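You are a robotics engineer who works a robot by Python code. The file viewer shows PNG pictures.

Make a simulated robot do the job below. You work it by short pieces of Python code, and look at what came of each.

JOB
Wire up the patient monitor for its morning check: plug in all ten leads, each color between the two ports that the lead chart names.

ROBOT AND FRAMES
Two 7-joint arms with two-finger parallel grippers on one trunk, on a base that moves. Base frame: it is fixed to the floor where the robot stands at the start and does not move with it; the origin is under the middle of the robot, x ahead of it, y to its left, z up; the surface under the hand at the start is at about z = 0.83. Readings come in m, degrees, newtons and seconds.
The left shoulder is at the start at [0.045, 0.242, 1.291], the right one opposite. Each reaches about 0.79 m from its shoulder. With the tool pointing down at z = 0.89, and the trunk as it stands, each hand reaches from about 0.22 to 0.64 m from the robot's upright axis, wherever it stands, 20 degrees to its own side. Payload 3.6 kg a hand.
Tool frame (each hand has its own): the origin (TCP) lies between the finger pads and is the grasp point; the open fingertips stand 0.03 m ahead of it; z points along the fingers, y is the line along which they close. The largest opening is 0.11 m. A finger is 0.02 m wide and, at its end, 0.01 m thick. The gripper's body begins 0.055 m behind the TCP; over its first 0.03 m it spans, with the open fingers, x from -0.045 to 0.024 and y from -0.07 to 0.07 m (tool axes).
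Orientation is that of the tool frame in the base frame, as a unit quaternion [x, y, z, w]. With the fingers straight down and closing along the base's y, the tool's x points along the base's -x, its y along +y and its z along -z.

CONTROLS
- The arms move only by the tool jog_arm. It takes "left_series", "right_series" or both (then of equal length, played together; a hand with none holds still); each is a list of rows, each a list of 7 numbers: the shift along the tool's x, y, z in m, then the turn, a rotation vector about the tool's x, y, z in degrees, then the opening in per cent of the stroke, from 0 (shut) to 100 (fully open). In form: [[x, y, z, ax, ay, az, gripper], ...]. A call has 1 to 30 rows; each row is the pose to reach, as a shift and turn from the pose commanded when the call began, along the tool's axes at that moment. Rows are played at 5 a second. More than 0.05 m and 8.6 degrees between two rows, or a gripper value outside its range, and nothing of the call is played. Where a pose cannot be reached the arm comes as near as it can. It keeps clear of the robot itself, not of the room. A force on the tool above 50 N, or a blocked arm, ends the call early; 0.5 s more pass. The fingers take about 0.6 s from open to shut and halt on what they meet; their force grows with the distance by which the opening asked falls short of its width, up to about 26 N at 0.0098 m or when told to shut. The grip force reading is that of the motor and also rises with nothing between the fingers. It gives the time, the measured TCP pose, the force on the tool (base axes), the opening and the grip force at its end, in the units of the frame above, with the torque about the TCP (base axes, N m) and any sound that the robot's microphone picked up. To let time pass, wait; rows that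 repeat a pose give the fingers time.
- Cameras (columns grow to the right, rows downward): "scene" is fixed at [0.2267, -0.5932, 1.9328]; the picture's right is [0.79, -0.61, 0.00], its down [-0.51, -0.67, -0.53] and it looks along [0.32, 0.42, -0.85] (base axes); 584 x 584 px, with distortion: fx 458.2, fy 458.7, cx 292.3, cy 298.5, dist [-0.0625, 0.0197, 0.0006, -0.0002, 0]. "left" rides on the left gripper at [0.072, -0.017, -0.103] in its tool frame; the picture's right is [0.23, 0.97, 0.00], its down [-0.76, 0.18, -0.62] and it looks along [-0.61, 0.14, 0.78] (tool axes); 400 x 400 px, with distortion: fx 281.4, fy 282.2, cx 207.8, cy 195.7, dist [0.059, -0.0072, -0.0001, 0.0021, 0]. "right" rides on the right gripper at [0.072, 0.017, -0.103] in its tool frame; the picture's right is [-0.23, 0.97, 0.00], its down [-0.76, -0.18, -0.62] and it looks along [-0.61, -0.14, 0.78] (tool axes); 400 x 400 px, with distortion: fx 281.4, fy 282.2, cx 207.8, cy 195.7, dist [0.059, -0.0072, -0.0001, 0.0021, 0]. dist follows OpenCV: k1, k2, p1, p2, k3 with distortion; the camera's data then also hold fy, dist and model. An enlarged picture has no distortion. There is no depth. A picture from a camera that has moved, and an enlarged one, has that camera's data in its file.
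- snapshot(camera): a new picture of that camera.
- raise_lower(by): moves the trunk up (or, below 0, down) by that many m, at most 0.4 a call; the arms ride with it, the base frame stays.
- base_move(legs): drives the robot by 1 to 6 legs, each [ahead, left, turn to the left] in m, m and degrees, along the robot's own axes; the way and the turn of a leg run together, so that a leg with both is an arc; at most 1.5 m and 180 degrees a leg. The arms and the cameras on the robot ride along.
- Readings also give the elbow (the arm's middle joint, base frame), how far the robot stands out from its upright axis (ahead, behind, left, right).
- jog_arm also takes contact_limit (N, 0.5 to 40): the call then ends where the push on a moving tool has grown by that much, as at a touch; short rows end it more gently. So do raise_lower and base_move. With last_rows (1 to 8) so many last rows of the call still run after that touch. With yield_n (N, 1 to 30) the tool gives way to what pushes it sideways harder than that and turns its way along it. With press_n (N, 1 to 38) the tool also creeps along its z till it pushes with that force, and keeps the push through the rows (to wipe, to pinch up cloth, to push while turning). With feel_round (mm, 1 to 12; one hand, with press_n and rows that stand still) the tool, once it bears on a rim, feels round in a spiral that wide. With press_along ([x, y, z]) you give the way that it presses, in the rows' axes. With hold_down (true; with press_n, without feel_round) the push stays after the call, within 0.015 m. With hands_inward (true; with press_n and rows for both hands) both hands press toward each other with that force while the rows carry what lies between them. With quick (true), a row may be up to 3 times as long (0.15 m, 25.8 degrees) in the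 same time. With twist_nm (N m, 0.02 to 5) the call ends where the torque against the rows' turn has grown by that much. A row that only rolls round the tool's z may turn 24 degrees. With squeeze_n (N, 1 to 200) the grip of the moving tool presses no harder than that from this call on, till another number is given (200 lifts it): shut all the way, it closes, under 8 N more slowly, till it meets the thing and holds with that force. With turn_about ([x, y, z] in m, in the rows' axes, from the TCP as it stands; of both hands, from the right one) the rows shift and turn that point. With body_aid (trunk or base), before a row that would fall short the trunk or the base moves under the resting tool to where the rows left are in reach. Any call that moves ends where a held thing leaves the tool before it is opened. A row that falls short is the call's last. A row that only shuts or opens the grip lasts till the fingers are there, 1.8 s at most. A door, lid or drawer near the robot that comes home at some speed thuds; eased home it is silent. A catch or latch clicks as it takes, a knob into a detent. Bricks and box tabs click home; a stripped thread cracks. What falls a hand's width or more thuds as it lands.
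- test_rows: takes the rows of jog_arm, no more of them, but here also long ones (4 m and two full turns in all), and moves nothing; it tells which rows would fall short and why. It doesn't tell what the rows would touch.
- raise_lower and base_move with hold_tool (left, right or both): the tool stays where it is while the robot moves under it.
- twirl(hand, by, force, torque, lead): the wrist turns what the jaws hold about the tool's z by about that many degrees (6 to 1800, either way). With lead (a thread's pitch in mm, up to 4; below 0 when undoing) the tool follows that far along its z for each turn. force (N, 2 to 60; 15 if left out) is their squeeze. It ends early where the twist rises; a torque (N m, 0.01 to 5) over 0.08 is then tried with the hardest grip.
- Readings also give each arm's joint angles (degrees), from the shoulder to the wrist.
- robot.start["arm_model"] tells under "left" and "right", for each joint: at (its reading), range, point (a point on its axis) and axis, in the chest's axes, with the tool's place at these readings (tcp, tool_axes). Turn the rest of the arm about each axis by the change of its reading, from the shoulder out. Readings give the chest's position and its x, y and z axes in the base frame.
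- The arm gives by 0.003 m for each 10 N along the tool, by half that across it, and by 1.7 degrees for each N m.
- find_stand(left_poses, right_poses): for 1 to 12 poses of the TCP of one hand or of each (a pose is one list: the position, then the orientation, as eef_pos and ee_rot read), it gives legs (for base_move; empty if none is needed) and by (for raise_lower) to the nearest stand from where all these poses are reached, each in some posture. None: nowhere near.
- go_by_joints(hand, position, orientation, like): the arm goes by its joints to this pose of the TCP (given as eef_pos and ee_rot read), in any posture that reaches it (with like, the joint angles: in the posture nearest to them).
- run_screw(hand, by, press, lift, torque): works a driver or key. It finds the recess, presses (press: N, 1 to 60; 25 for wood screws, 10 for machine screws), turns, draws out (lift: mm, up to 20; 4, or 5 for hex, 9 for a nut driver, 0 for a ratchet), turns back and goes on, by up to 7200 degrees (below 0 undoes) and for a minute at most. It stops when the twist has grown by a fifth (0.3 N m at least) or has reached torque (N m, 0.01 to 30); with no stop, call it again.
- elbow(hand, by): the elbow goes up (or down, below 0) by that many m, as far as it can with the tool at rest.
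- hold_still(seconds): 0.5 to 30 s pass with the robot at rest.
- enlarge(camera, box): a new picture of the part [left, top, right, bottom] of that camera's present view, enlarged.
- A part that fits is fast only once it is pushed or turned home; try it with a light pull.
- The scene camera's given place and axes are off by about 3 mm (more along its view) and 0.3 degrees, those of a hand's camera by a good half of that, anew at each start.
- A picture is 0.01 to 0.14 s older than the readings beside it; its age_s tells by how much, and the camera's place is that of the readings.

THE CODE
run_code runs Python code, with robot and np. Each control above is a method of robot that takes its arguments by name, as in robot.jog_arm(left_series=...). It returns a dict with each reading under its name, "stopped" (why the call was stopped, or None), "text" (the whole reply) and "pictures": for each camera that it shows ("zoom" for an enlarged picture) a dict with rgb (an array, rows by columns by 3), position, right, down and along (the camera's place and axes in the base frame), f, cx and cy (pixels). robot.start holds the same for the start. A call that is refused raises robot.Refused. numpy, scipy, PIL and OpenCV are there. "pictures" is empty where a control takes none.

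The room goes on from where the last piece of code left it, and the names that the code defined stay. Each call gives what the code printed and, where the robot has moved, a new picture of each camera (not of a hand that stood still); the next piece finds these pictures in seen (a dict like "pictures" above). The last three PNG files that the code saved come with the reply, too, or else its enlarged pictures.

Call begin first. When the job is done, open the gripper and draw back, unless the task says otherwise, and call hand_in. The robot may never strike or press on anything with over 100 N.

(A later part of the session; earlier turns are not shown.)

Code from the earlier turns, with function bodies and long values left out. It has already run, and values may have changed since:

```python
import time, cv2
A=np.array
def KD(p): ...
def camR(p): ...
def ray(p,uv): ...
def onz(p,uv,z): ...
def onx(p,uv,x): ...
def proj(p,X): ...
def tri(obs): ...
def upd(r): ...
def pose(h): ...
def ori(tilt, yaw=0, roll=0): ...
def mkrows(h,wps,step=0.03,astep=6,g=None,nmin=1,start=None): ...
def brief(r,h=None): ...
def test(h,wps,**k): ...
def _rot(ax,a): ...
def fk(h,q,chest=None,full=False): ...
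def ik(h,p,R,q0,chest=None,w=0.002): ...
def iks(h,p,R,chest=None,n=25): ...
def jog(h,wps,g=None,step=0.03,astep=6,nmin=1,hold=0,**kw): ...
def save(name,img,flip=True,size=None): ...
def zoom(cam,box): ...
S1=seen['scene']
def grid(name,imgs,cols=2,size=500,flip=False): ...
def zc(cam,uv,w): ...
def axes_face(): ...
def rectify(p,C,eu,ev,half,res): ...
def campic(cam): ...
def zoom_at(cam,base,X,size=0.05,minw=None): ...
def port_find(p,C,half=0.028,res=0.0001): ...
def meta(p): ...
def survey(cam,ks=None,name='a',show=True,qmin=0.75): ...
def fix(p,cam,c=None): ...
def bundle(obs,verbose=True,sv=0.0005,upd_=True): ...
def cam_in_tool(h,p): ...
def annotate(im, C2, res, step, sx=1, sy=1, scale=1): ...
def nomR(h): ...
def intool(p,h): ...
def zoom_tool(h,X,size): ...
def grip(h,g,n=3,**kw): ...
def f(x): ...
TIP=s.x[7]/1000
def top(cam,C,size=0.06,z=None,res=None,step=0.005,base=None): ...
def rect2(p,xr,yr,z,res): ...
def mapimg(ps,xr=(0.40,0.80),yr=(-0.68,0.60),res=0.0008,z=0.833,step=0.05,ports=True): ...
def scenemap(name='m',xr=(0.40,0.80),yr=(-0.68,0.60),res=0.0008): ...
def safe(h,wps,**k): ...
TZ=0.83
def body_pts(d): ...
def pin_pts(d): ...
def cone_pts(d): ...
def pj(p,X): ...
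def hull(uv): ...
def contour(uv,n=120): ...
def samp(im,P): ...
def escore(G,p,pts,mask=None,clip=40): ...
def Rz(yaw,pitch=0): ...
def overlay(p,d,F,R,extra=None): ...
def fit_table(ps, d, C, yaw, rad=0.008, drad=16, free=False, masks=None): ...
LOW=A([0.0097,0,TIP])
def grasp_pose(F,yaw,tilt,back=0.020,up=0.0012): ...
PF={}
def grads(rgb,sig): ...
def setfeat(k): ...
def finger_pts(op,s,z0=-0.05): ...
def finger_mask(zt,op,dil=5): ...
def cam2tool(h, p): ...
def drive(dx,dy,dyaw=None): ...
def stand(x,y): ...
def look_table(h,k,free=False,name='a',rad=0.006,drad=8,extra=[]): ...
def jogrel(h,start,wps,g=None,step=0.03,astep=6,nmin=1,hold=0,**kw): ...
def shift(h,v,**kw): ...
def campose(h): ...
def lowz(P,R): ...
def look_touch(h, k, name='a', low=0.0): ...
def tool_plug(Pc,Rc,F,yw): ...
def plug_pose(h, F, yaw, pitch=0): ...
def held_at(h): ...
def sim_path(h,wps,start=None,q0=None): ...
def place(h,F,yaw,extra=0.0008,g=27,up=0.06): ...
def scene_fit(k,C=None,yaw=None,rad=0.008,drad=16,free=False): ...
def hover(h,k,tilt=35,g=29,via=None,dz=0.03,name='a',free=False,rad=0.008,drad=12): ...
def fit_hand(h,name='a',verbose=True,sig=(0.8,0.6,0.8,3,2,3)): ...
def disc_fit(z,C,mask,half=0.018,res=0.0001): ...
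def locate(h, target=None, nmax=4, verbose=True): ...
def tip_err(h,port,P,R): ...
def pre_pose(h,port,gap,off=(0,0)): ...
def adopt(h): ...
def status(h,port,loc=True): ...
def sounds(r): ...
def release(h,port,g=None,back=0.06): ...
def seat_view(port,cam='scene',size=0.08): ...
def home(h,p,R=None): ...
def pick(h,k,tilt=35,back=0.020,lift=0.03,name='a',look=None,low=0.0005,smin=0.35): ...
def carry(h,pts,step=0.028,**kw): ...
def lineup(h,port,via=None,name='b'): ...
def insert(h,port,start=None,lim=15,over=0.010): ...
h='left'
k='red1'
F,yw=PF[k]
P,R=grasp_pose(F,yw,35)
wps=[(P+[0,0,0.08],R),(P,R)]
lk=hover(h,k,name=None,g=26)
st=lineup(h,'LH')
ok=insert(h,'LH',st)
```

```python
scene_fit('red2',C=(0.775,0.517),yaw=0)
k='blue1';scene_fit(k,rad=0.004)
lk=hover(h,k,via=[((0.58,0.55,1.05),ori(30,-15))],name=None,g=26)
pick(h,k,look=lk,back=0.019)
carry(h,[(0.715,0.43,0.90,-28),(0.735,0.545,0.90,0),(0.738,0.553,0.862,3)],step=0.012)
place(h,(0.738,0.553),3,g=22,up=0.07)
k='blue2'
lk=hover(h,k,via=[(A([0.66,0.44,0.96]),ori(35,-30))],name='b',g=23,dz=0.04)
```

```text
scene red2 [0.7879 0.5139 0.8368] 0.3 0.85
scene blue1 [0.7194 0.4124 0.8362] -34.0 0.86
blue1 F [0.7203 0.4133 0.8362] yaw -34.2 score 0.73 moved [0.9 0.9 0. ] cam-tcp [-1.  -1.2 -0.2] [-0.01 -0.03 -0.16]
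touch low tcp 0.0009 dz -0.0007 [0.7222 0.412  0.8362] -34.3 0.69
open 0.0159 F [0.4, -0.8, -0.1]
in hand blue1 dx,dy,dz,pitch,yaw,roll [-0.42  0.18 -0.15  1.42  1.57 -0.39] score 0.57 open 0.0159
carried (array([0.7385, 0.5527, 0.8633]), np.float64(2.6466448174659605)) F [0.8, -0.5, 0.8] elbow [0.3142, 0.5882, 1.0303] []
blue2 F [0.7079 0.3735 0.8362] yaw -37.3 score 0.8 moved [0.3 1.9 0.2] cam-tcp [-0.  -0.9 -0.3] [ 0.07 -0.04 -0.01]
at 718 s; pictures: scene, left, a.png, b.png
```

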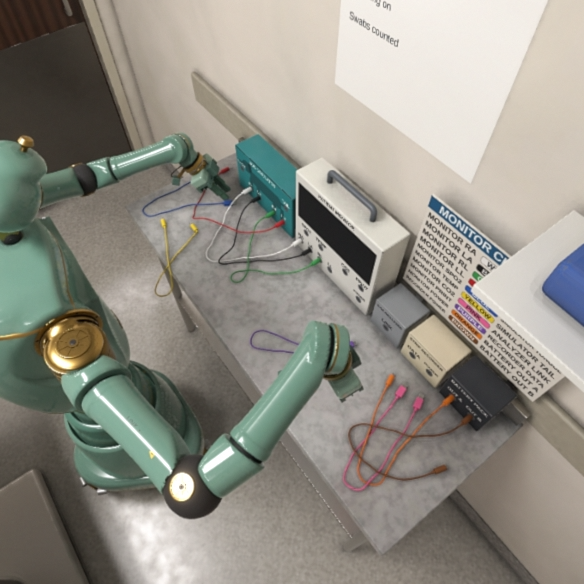

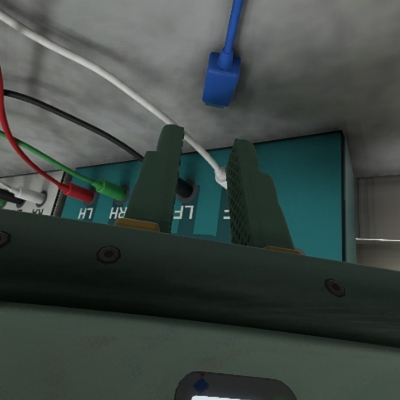

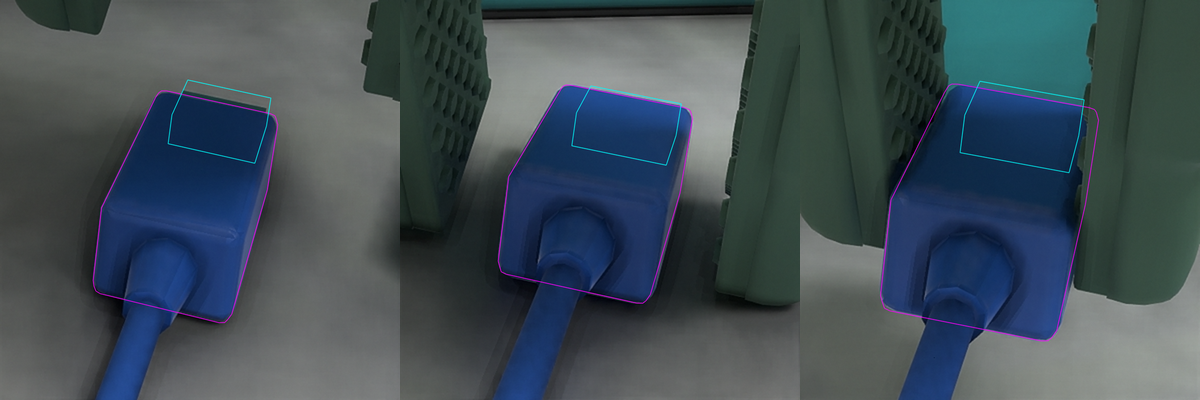

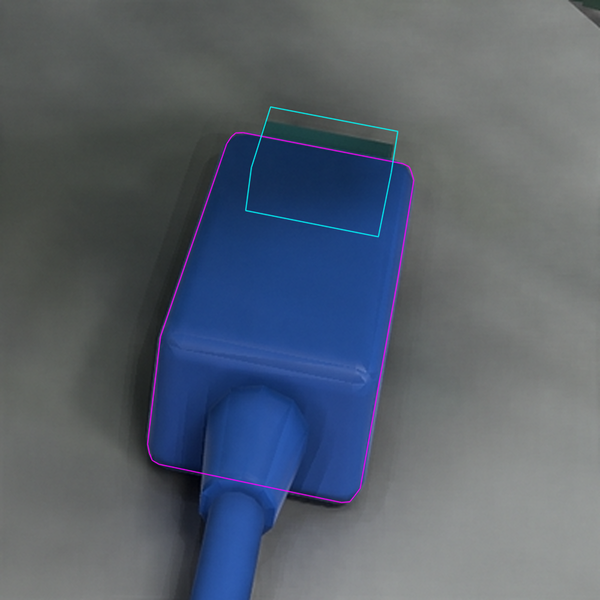

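```python
pick(h,k,look=lk,back=0.021)
carry(h,[(0.695,0.40,0.90,-30),(0.695,0.51,0.90,-5),(0.692,0.525,0.865,0)],step=0.012)
```

```text
touch low tcp 0.0006 dz 0.0006 [0.7079 0.3722 0.8362] -37.7 0.73
open 0.0161 F [-0.1, 0.8, 1.8]
in hand blue2 dx,dy,dz,pitch,yaw,roll [-0.01  0.09 -0.4   1.21 -0.04 -0.02] score 0.56 open 0.0161
carried (array([0.6933, 0.5271, 0.8635]), np.float64(-0.21828355332587215)) F [0.3, -0.6, 0.4] elbow [0.2783, 0.611, 1.0225] []
at 729 s; pictures: scene, left, a.png
```

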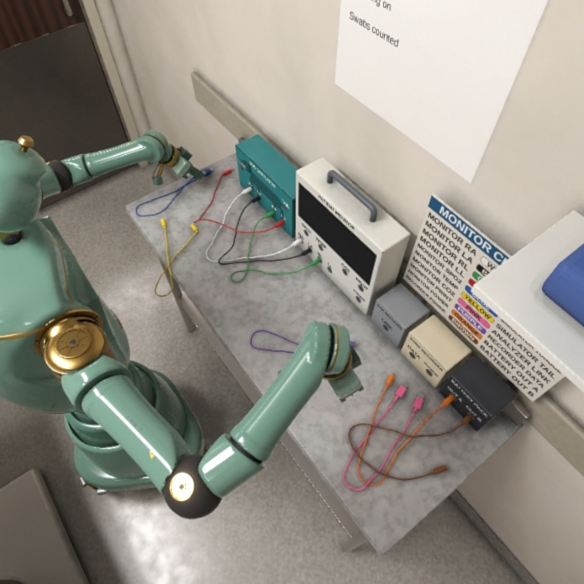

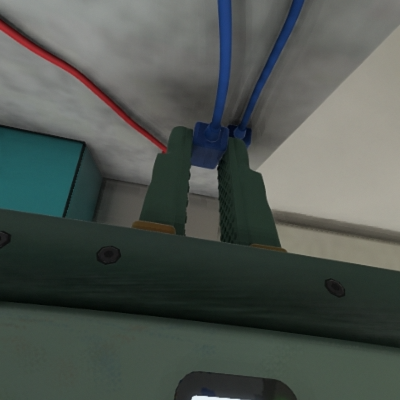

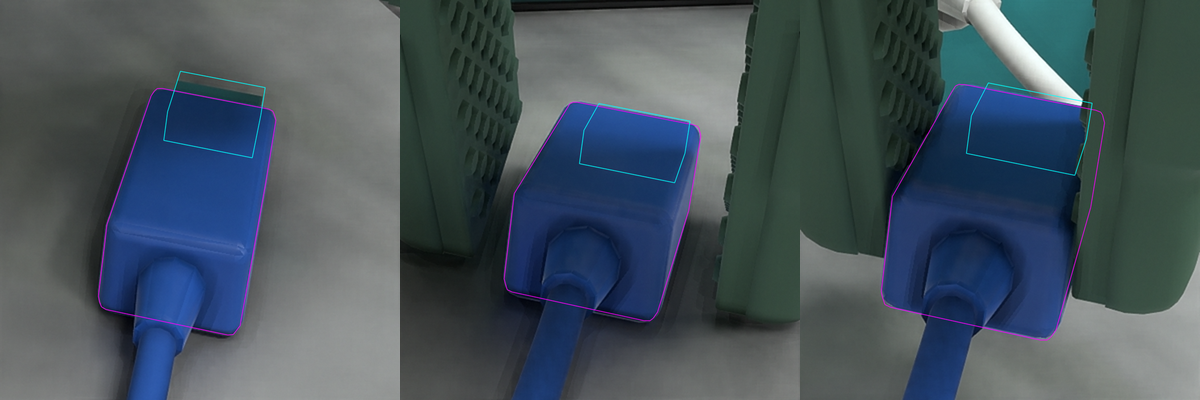

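```python
place(h,(0.692,0.513),-3,g=21,up=0.08)
safe(h,[((0.52,0.72,1.1),ori(25,0))],hold=1)
scenemap(xr=(0.38,0.82),yr=(0.1,0.62),res=0.0005)
```

```text
at 737 s; pictures: scene, left, m.png
```

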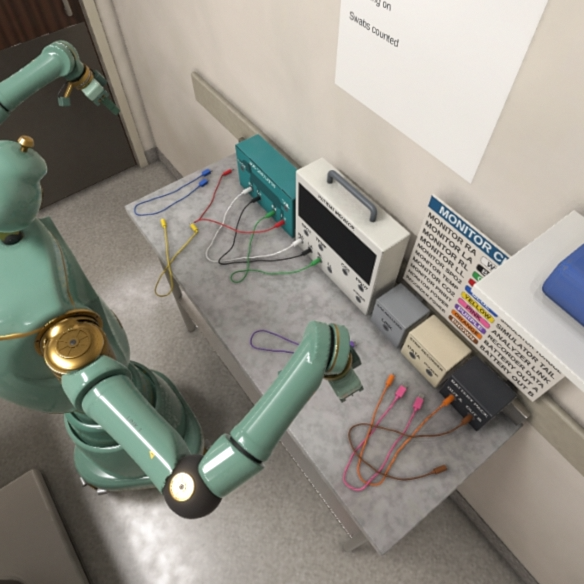

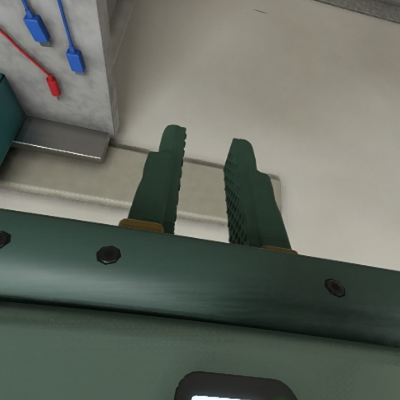

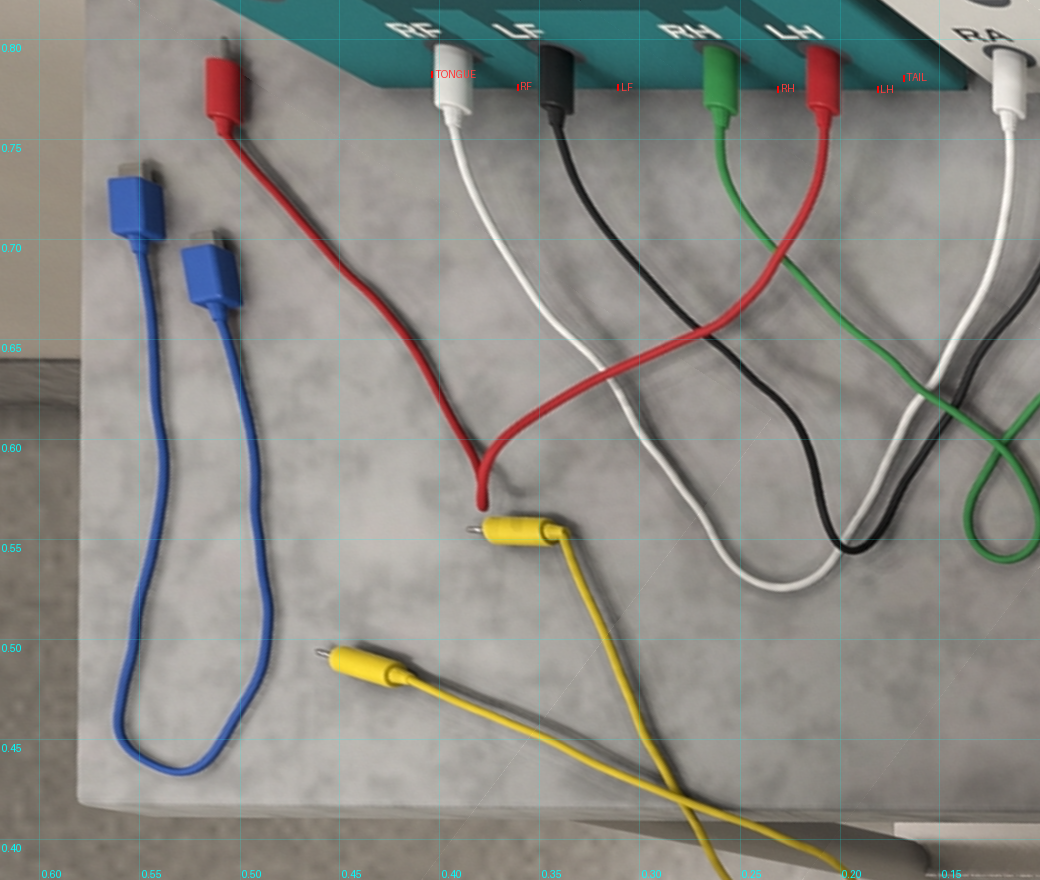

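```python
scene_fit('blue1',C=(0.712,0.549),yaw=0);scene_fit('blue2',C=(0.68,0.511),yaw=5)
k='red2';scene_fit(k,C=(0.772,0.505),yaw=0)
lk=hover(h,k,via=[((0.60,0.55,1.05),ori(30,0))],name=None,g=26)
pick(h,k,look=lk)
carry(h,[(0.73,0.49,0.98,0),(0.69,0.36,1.13,0)],step=0.02)
stand(0.06,-0.10)
carry(h,[(0.70,-0.02,1.07,-5),(0.71,-0.045,0.95,-5)],step=0.02)
st=lineup(h,'LL')
```

```text
scene blue1 [0.7277 0.5487 0.8362] 4.1 0.83
scene blue2 [0.6934 0.513  0.8362] 10.4 0.83
scene red2 [0.7865 0.504  0.8368] 0.1 0.82
red2 F [0.7875 0.5057 0.8368] yaw 0.2 score 0.82 moved [1.  1.8 0. ] cam-tcp [-0.5 -0.8 -1.1] [-0.01  0.17  0.02]
touch low tcp 0.0014 dz 0.0008 [0.787  0.5072 0.8368] 0.3 0.81
open 0.0123 F [0.3, -0.4, -0.1]
in hand red2 dx,dy,dz,pitch,yaw,roll [ 0.21 -0.13 -0.09  0.33 -0.77  0.01] score 0.51 open 0.0123
carried (array([0.688 , 0.3594, 1.1298]), np.float64(-0.25316445609882826)) F [0.1, -0.3, -1.0] elbow [0.3993, 0.5398, 1.1356] []
base [0.0582, -0.1068, 0.2] None [0.622, 0.315, 0.47, 0.614]
carried (array([ 0.7099, -0.0442,  0.9495]), np.float64(-4.8193995830247625)) F [1.1, -0.3, -0.8] elbow [0.401, 0.1871, 1.0508] []
locate [('RL', 34, 0.06), ('LA', 91, 0.05)] cam shift [0.45 0.83 0.04] true-tcp [-0.7  -0.72 -0.57]
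(array([-12.8707,  -1.4316,   1.2503]), array([-0.198 ,  0.2377, -0.0215]))
at 760 s; pictures: scene, right, left, a.png, b.png
```

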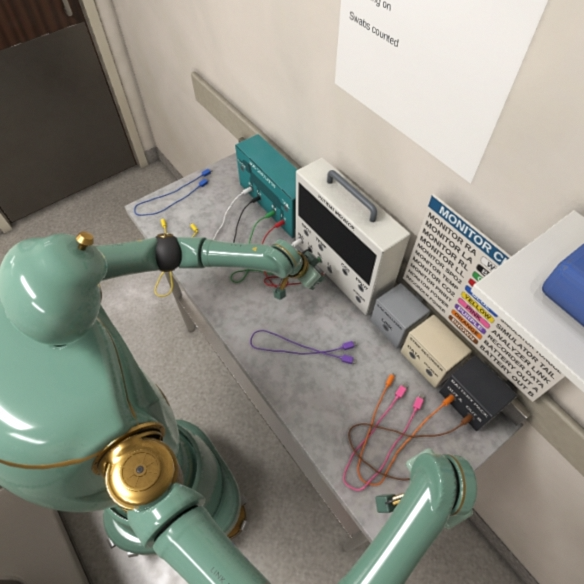

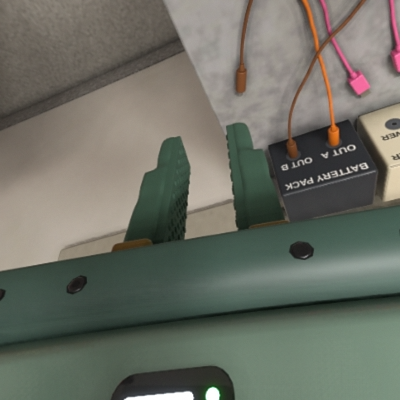

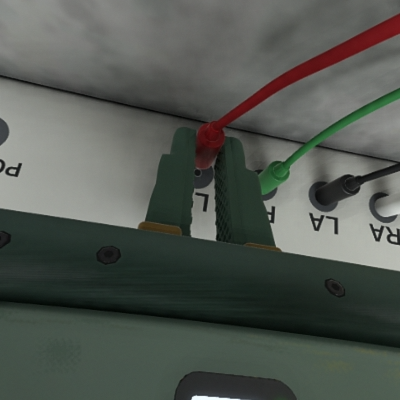

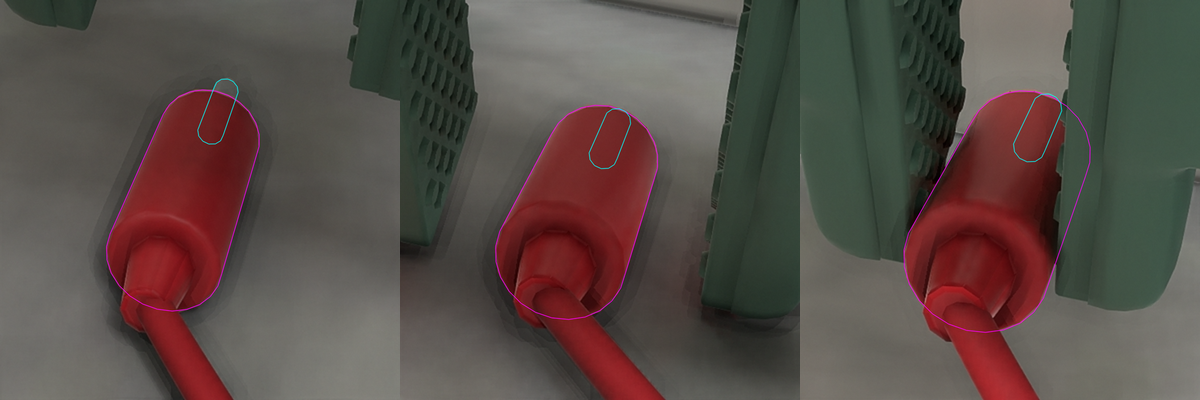

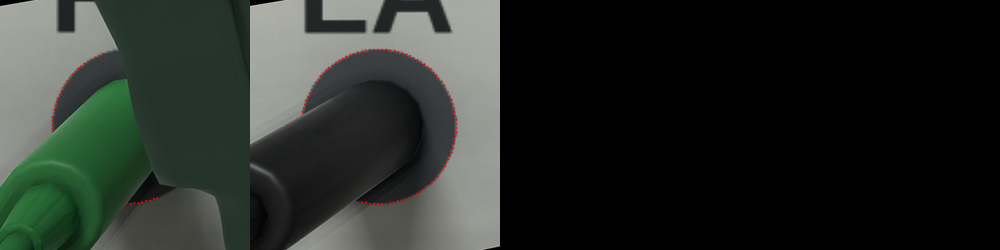

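```python
ok=insert(h,'LL',st);print(ok)
if ok:
    release(h,'LL');safe(h,[((0.58,0.2,1.06),ori(30,0)),((0.50,0.45,1.12),ori(25,0))],hold=1)
    scenemap(xr=(0.33,0.82))
```

```text
tip [-4.67  0.19 -0.25] body gap 17.97 ang [-0.2  0.3  0. ] n 2 F [0.0, -0.9, 0.3] M [-0.03, -0.01, -0.03] open 0.0123
tip [ 4.37 -0.06 -0.1 ] body gap 8.93 ang [ 0.  -0.1  0.3] n 2 F [-3.6, -0.5, 0.2] M [0.04, 0.06, -0.01] open 0.0123
STOPPED: stopped in row 24 (left hand): the force on the tool changed by as much as was asked; the commanded pose now lies on the row's line, as far along as the tool got
tip [13.59 -0.13 -0.08] body gap -0.29 ang [ 0.2 -1.   0.3] n 2 F [-8.4, 0.9, 2.6] M [0.01, 0.04, 0.01] open 0.0123
['heard: snap']
True
released LL red2 []
at 779 s; pictures: scene, left, m.png
```

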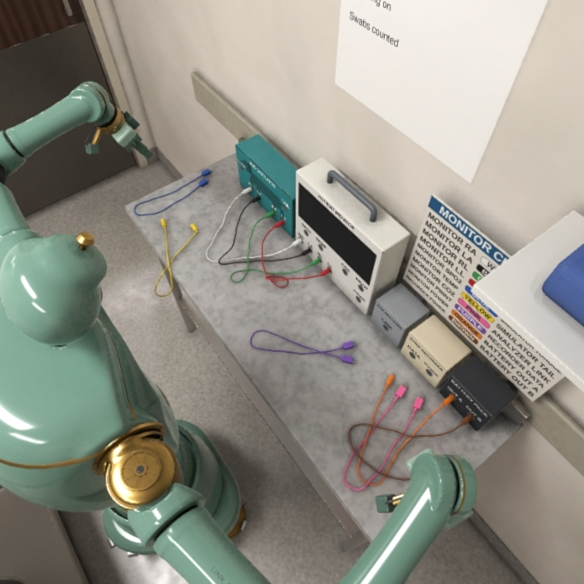

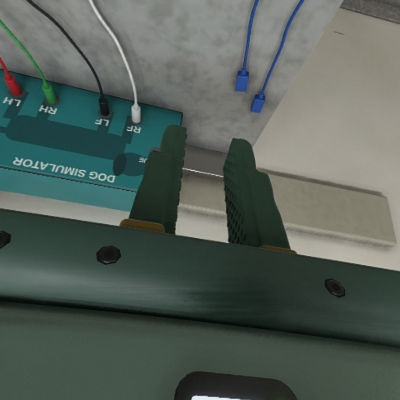

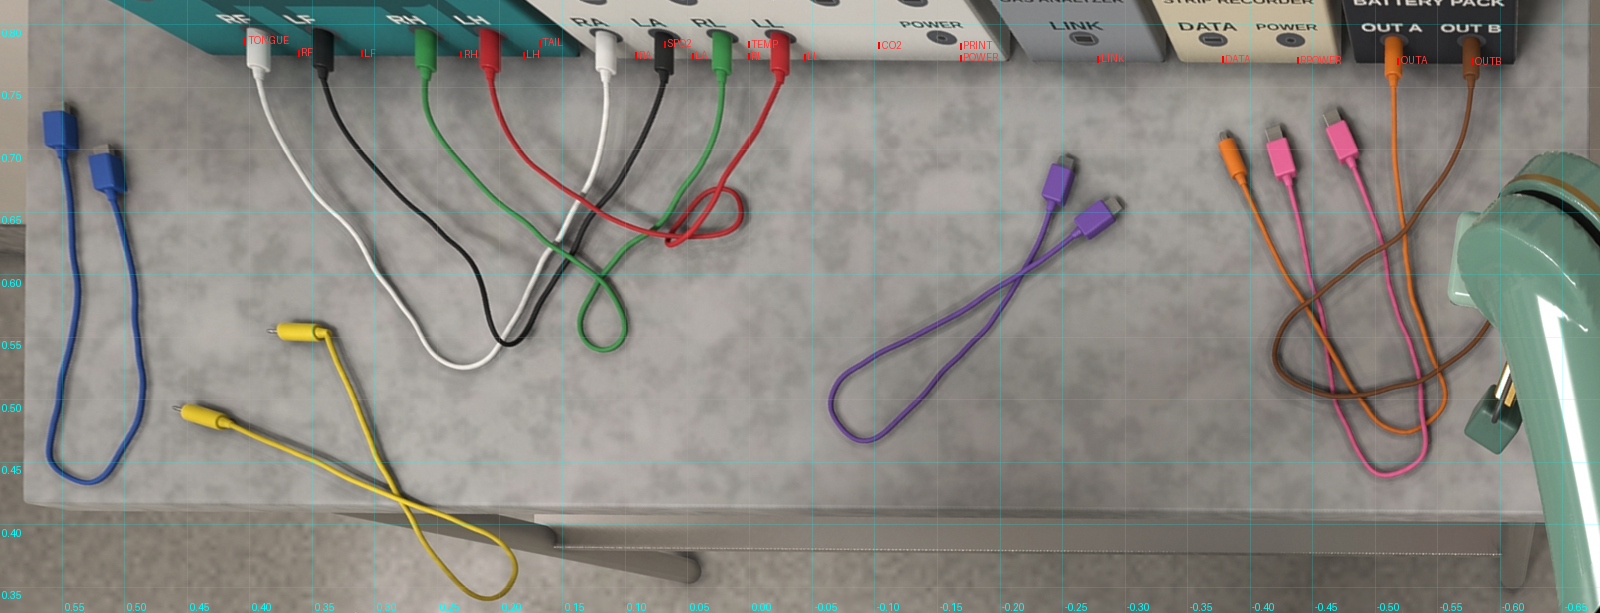

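```python
safe('left',[((0.48,0.42,1.12),ori(25,0))])
safe('right',[((0.53,-0.45,1.1),ori(30,10))])
stand(0.05,0.33)
h='right';k='yellow1';scene_fit(k);scene_fit('yellow2',C=(0.555,0.357),yaw=88)
for kk in('yellow1','yellow2'):
    P,R=grasp_pose(*PF[kk],35);wps=[(P+[0.03,-0.17,0.17],ori(35,45)),(P+[0,0,0.08],R),(P,R)];print(test(h,wps));sim_path(h,wps)
brief({})
```

```text
base [0.0504, 0.3294, -0.1] None [0.499, 0.316, 0.611, 0.61]
scene yellow1 [0.4899 0.4451 0.8368] 73.2 0.92
scene yellow2 [0.5664 0.3626 0.8368] 76.6 0.19
every row is in reach
[0.5116 0.2476 1.0307] [ 83.  43. -74. 126.  88. -86.  62.] 0.0 elbow [ 0.36 -0.11  1.14]
[0.4816 0.4176 0.9407] [ 70.  15. -77. 105.  80. -79.  34.] 0.0 elbow [0.4  0.03 1.05]
[0.4816 0.4176 0.8607] [ 57.  14. -75.  98.  70. -74.  24.] 0.0 elbow [0.36 0.04 1.  ]
every row is in reach
[0.5897 0.1646 1.0307] [ 77.  49. -65. 110.  96. -82.  36.] 0.0 elbow [ 0.33 -0.13  1.13]
[0.5597 0.3346 0.9407] [ 68.  24. -67.  95.  94. -79.   8.] 0.0 elbow [ 0.38 -0.01  1.05]
[0.5597 0.3346 0.8607] [ 58.  21. -65.  88.  85. -73.  -2.] 0.0 elbow [ 0.36 -0.    1.01]
left p [0.4738 0.8554 1.1193] F [0.9, 0.4, 0.4] M [0.0, -0.02, 0.04] open 0.0224 gf 0.1 elb [0.1052, 0.8762, 1.2608] q [43.2, 104.3, -27.4, 106.6, 123.3, -83.4, 34.3]
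right p [ 0.5248 -0.0166  1.099 ] F [0.5, -1.6, -0.2] M [0.02, 0.01, -0.01] open 0.0224 gf 0.0 elb [0.2151, -0.2118, 1.19] q [87.9, 77.3, -64.4, 123.0, 108.2, -95.5, 64.2]
at 785 s; pictures: scene, right, left, 1251_zoom.png, 1252_zoom.png
```

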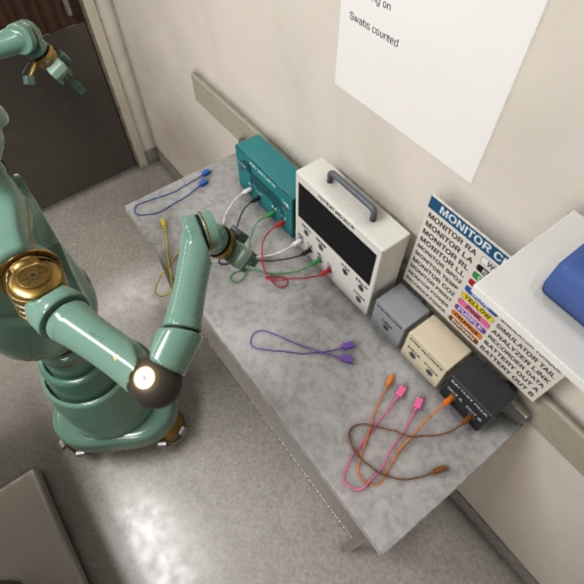

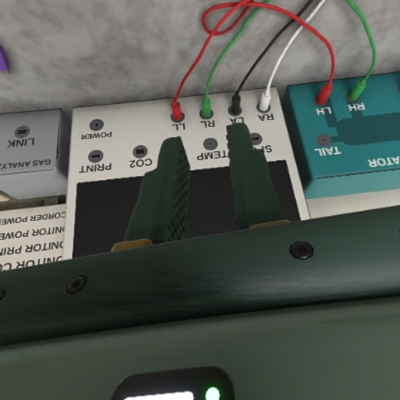

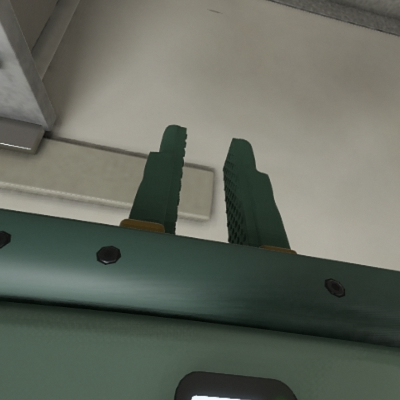

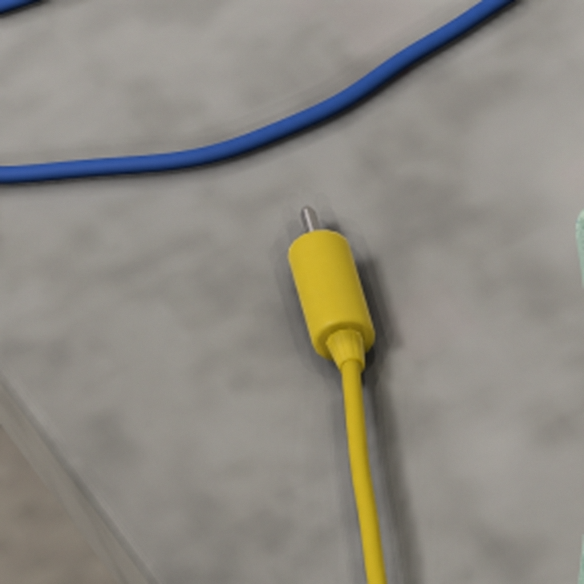

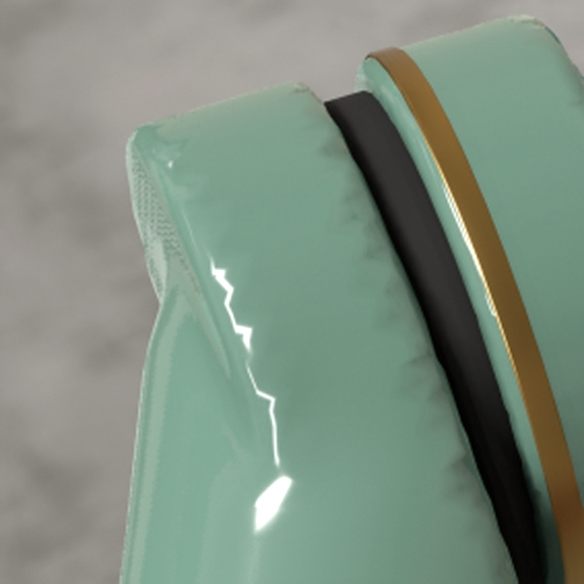

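```python
PF['yellow2']=(A([0.553,0.369,0.8368]),88.)
P,R=grasp_pose(*PF[k],35)
lk=hover(h,k,via=[(P+[0.03,-0.17,0.17],ori(35,45))],name=None,g=27)
pick(h,k,look=lk)
carry(h,[(0.58,0.44,0.93,55),(0.68,0.36,1.02,20),(0.70,0.18,1.07,-5)],step=0.018)
carry(h,[(0.70,0.02,0.99,-15)],step=0.018)
st=lineup(h,'TEMP')
```

```text
yellow1 F [0.4914 0.4486 0.8368] yaw 73.3 score 0.87 moved [1.5 3.5 0. ] cam-tcp [-0.5 -0.8  0.9] [-0.02 -0.05 -0.07]
touch low tcp 0.0004 dz -0.0008 [0.4906 0.4468 0.8368] 73.2 0.88
open 0.0117 F [0.2, 0.5, 1.6]
in hand yellow1 dx,dy,dz,pitch,yaw,roll [-0.13  0.12 -0.65  0.52  0.62  0.01] score 0.5 open 0.0117
carried (array([0.6982, 0.1777, 1.0675]), np.float64(-5.108235539633428)) F [0.7, 0.1, -0.7] elbow [0.4077, -0.0397, 1.1712] []
carried (array([0.6996, 0.0195, 0.9915]), np.float64(-14.756450619222182)) F [1.0, 0.2, 0.3] elbow [0.3441, -0.1301, 1.1269] []
locate [('SPO2', 113, 0.12), ('CO2', 120, 0.1), ('RL', 66, 0.09), ('LA', 92, 0.04)] cam shift [-0.92 -0.18 -0.22] true-tcp [-1.21 -1.04 -1.03]
(array([-11.8741,  -0.7241,  -0.5715]), array([-0.3884,  0.1628,  0.2345]))
at 806 s; pictures: scene, right, a.png, b.png
```

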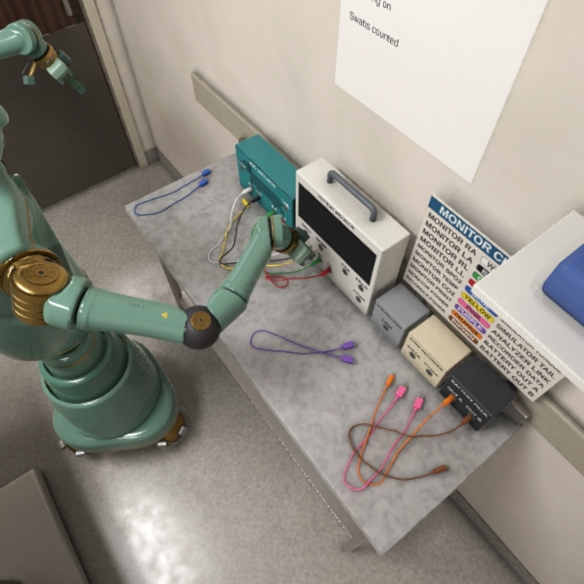

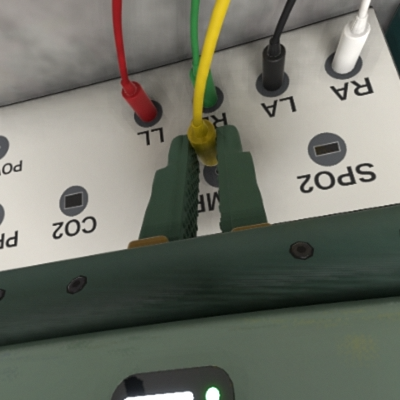

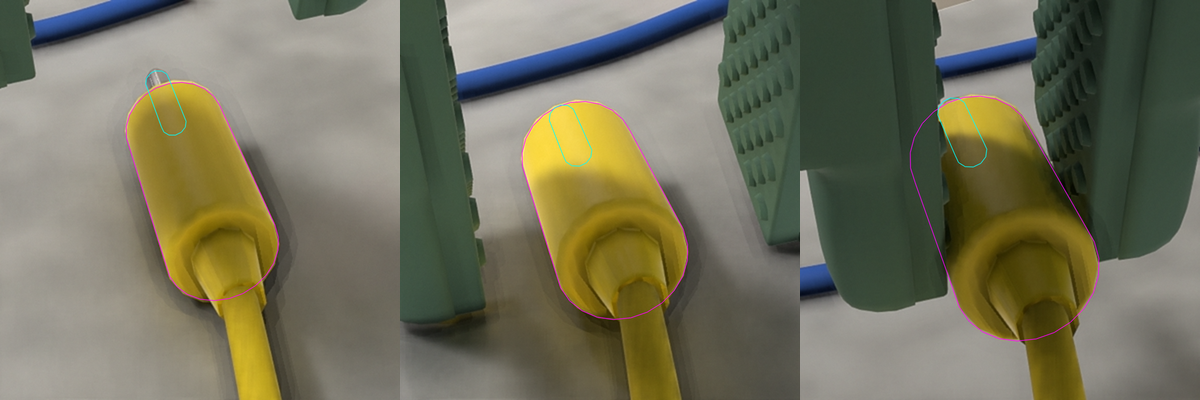

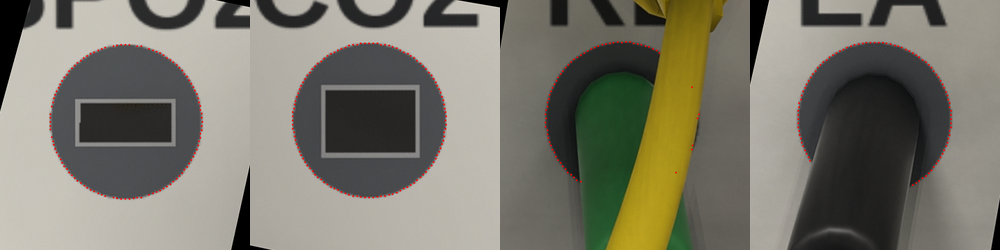

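```python
ok=insert(h,'TEMP',st);print(ok)
if ok:
    release(h,'TEMP');safe(h,[((0.62,0.02,1.06),ori(30,0)),((0.62,0.28,1.03),ori(15,0))],g=60,hold=1)
    save('a',campic(h)['rgb'],size=1000)
    z=zoom_at('scene',S1,(0.70,0.3,0.85),0.2);save('b',z['rgb'],flip=False,size=800)
```

```text
tip [-4.02  0.06 -0.62] body gap 17.32 ang [ 0.1 -0.3 -0.3] n 4 F [0.5, -0.3, 0.0] M [0.04, 0.01, 0.0] open 0.0117
tip [ 4.19  0.29 -0.17] body gap 9.11 ang [ 0.   0.1 -0.1] n 4 F [-4.3, 0.6, -1.7] M [-0.01, 0.14, 0.03] open 0.0117
STOPPED: stopped in row 27 (right hand): the force on the tool changed by as much as was asked; the commanded pose now lies on the row's line, as far along as the tool got
tip [13.96  0.35 -0.2 ] body gap -0.66 ang [ 0.1 -0.4  0.1] n 4 F [-7.0, -0.2, 0.6] M [-0.03, 0.15, -0.04] open 0.0117
['heard: snap']
True
released TEMP yellow1 []
at 825 s; pictures: scene, right, a.png, b.png
```

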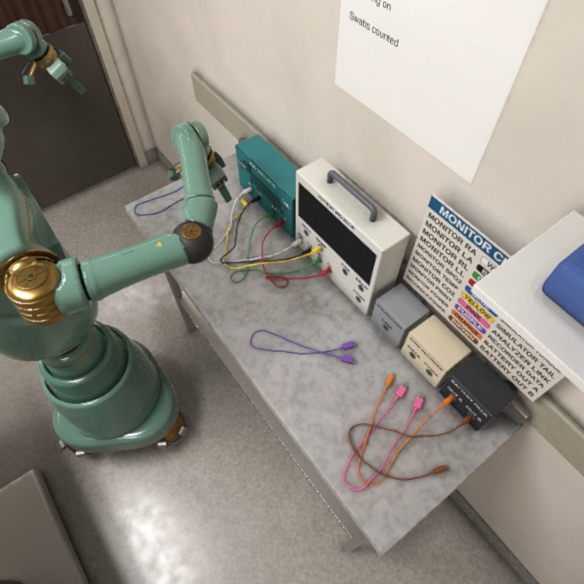

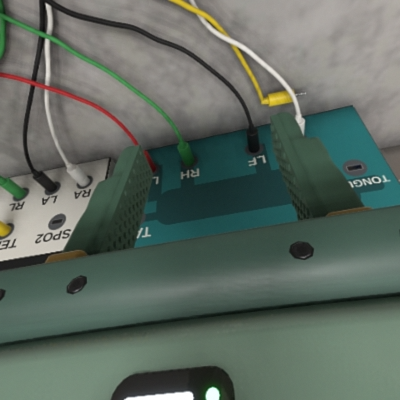

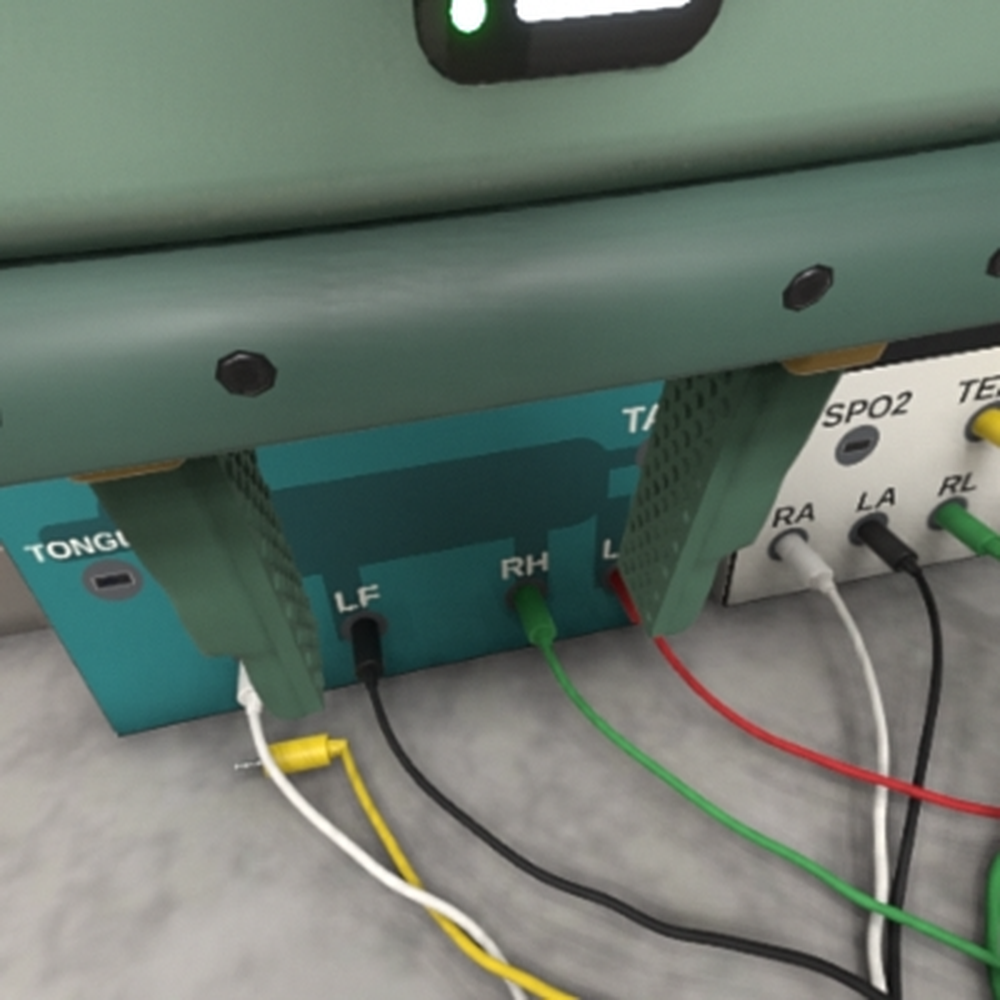

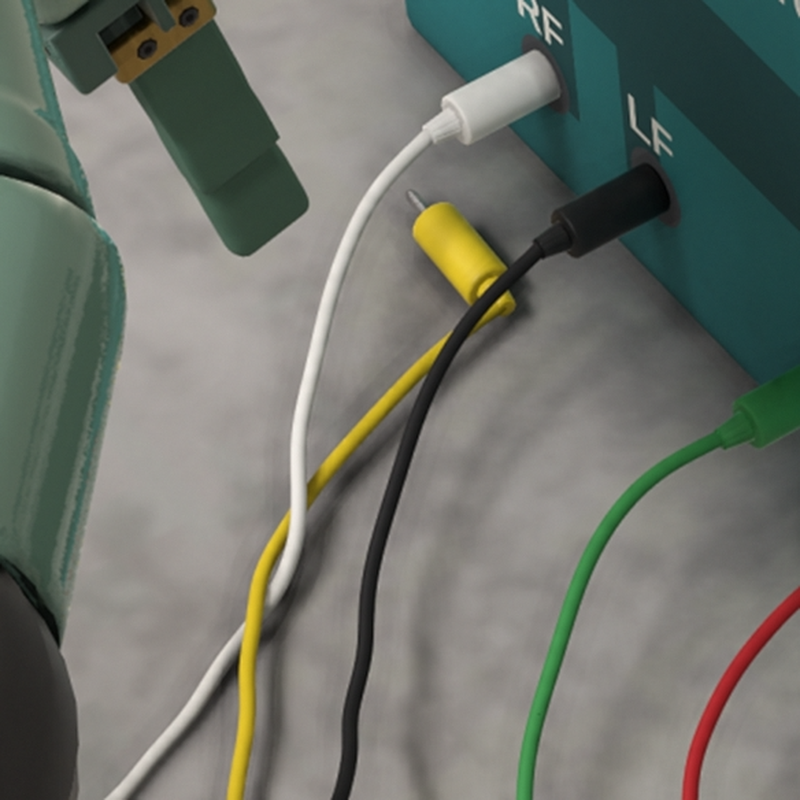

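```python
b=campic(h);zh=fix(zoom(h,[180,0,330,150]),h);zs=fix(zoom_at('scene',S1,(0.68,0.32,0.84),0.2),'scene')
def trace(p,col):
    hsv=cv2.cvtColor(p['rgb'],cv2.COLOR_RGB2HSV).astype(int);H,S,V=hsv[...,0],hsv[...,1],hsv[...,2]
    return {'yellow':(H>18)&(H<35)&(S>130)&(V>90),'white':(S<30)&(V>185),'black':(V<60)&(S<70),'green':(H>50)&(H<75)&(S>110)&(V>60),'red':((H<6)|(H>172))&(S>130),'blue':(H>102)&(H<120)&(S>130)}[col]
def carve(ps,col,xs,yr,zr=(0.829,0.89),res=0.001):
    ms=[cv2.distanceTransform(trace(p,col).astype('uint8'),cv2.DIST_L2,3) for p in ps];out=[]
    Y,Z=np.meshgrid(np.arange(*yr,res/2),np.arange(*zr,res/2))
    for x in xs:
        X=np.c_[np.full(Y.size,x),Y.ravel(),Z.ravel()];s=np.ones(len(X))
        for p,m in zip(ps,ms):
            uv=pj(p,X).reshape(*Y.shape,2).astype('f');s=s*cv2.remap(m,uv[...,0],uv[...,1],cv2.INTER_LINEAR).ravel()
        if s.max()>0: out.append(X[s.argmax()])
    return A(out)
xs=np.arange(0.60,0.745,0.01)
for col in('yellow','white','black'):
    print(col);print(carve([zh,zs],col,xs,(0.2,0.39)).T)
I=mapimg([zh],(0.58,0.79),(0.22,0.43),0.00035,z=0.835,step=0.02);J=mapimg([zs],(0.58,0.79),(0.22,0.43),0.00035,z=0.835,step=0.02)
grid('a',[A(I),A(J)],size=600)
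```

```text
yellow
[[0.62   0.63   0.64   0.65   0.67   0.68   0.69   0.7    0.71   0.72   0.73   0.74  ]
 [0.268  0.278  0.289  0.2965 0.307  0.3115 0.315  0.319  0.3225 0.334  0.338  0.352 ]
 [0.84   0.8395 0.838  0.8385 0.838  0.8375 0.838  0.8375 0.8375 0.866  0.8485 0.834 ]]
white
[[0.64   0.65   0.66   0.67   0.68   0.69   0.7    0.71   0.72   0.73   0.74  ]
 [0.283  0.291  0.3045 0.3175 0.327  0.3365 0.345  0.352  0.357  0.36   0.3605]
 [0.8385 0.8405 0.844  0.848  0.8515 0.855  0.8585 0.8615 0.864  0.8665 0.871 ]]
black
[[0.65   0.66   0.67   0.68   0.69   0.7    0.71   0.72   0.73   0.74  ]
 [0.2585 0.2665 0.2755 0.284  0.293  0.2995 0.3045 0.308  0.31   0.311 ]
 [0.85   0.852  0.8535 0.8555 0.8565 0.858  0.861  0.864  0.865  0.8685]]
at 825 s; pictures: a.png
```

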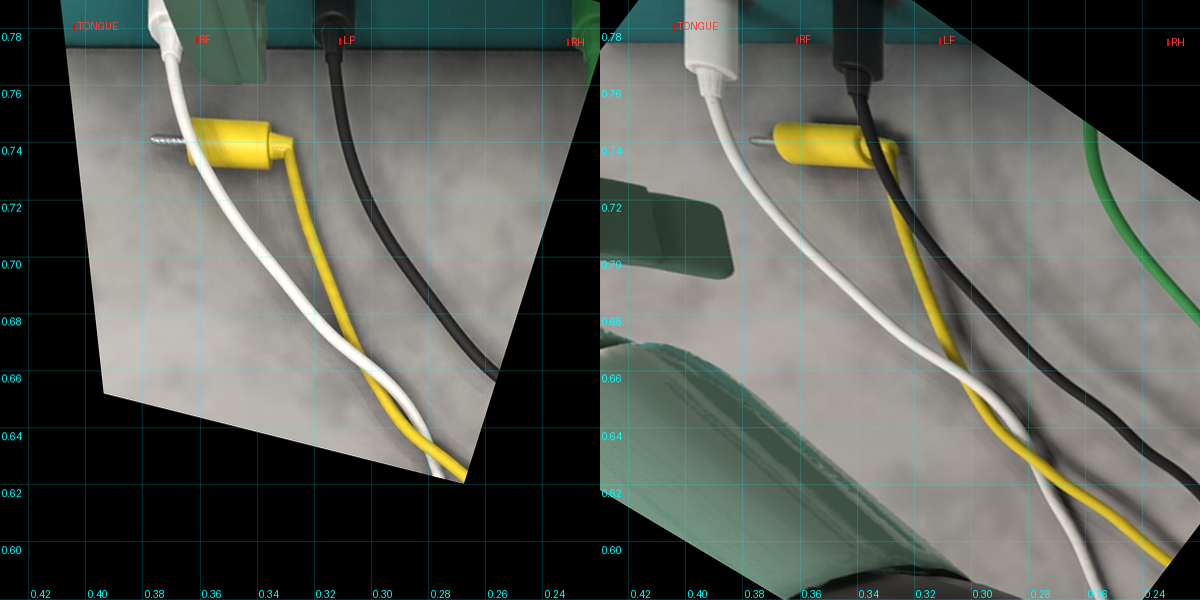

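```python
def tip_pose(G,yaw,tilt,up):
    R=ori(tilt,yaw);P=A([G[0],G[1],0.])-R.apply([0,0,TIP]);P[2]=0;P[2]=TZ+up-(P+R.apply(LOW))[2];return P,R
P0,R=tip_pose((0.668,0.378),23,8,0.012);P1,_=tip_pose((0.688,0.3145),23,8,0.012)
safe(h,[(P0+[-0.01,0,0.07],R),(P0+[0,0,0.015],R)],g=13,hold=2)
jog(h,[(P0,R)],step=0.005,contact_limit=3,hold=1);print(lowz(*pose(h)),lowz(*campose(h)))
jog(h,[(P1,R)],step=0.003,contact_limit=3,hold=2);print(lowz(*pose(h)),lowz(*campose(h)));brief({},h)
save('a',zoom_tool(h,(0,0,0.03),0.09)['rgb'],size=800)
```

```text
0.012819187492357442 0.012340684491726872
0.010046178447827958 0.00975015610294383
right p [0.6862 0.3139 0.8703] F [-0.1, 1.1, 0.1] M [0.02, 0.0, 0.01] open 0.0139 gf 0.1 elb [0.4105, 0.1592, 1.1045] q [79.7, -8.7, -71.9, 27.8, 88.2, -89.9, 38.9]
at 834 s; pictures: scene, right, a.png
```

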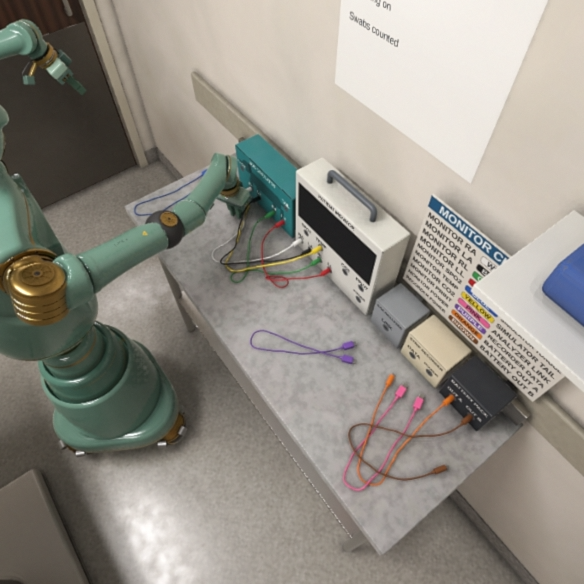

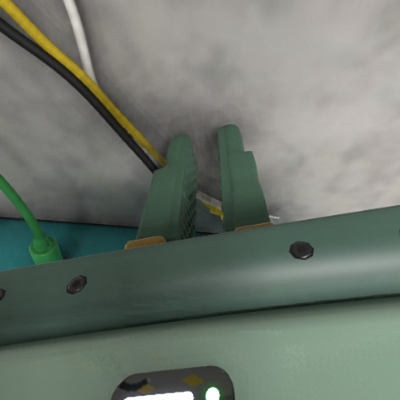

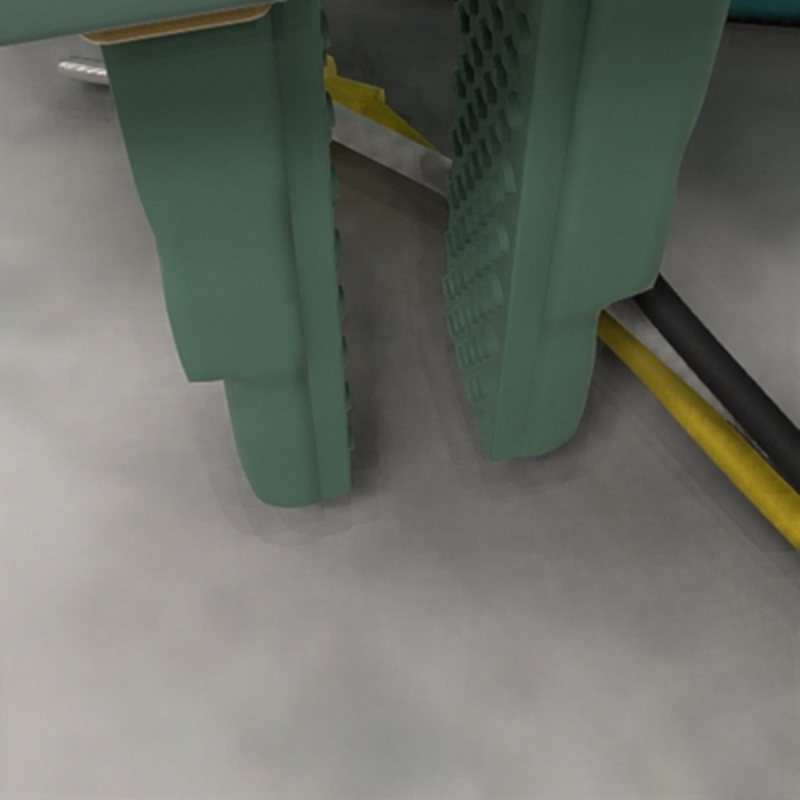

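```python
jog(h,[(P0+[0,0,0.003],R)],step=0.004,hold=1)
safe(h,[(P0+[-0.02,0,0.06],R),((0.62,0.28,1.03),ori(15,0))],g=60,hold=1)
def two_views(cols=('yellow','white','black'),xs=np.arange(0.60,0.745,0.01),yr=(0.2,0.39)):
    global zh,zs
    zh=fix(zoom(h,[160,0,330,170]),h);zs=fix(zoom_at('scene',S1,(0.68,0.32,0.84),0.22),'scene')
    for col in cols: print(col);print(carve([zh,zs],col,xs,yr).T)
    I=mapimg([zh],(0.58,0.79),(0.22,0.43),0.00035,z=0.835,step=0.02);J=mapimg([zs],(0.58,0.79),(0.22,0.43),0.00035,z=0.835,step=0.02)
    grid('a',[A(I),A(J)],size=600)
two_views()
```

```text
yellow
[[0.63   0.64   0.65   0.66   0.68   0.69   0.7    0.71   0.72   0.73   0.74  ]
 [0.2535 0.269  0.28   0.289  0.3025 0.31   0.316  0.321  0.3375 0.341  0.346 ]
 [0.8405 0.84   0.8385 0.839  0.8395 0.838  0.8375 0.839  0.854  0.839  0.829 ]]
white
[[0.62   0.63   0.65   0.66   0.67   0.68   0.69   0.7    0.71   0.72   0.73   0.74  ]
 [0.2645 0.2685 0.275  0.2835 0.2985 0.313  0.325  0.3375 0.3485 0.3565 0.36   0.362 ]
 [0.833  0.8345 0.838  0.8405 0.845  0.849  0.8535 0.857  0.862  0.865  0.867  0.8685]]
black
[[0.64   0.65   0.66   0.67   0.68   0.69   0.7    0.71   0.72   0.73   0.74  ]
 [0.2515 0.26   0.27   0.2775 0.2855 0.293  0.2995 0.3045 0.308  0.3005 0.31  ]
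 [0.8585 0.852  0.853  0.853  0.8555 0.857  0.8585 0.861  0.8635 0.879  0.8715]]
at 840 s; pictures: scene, right, a.png
```

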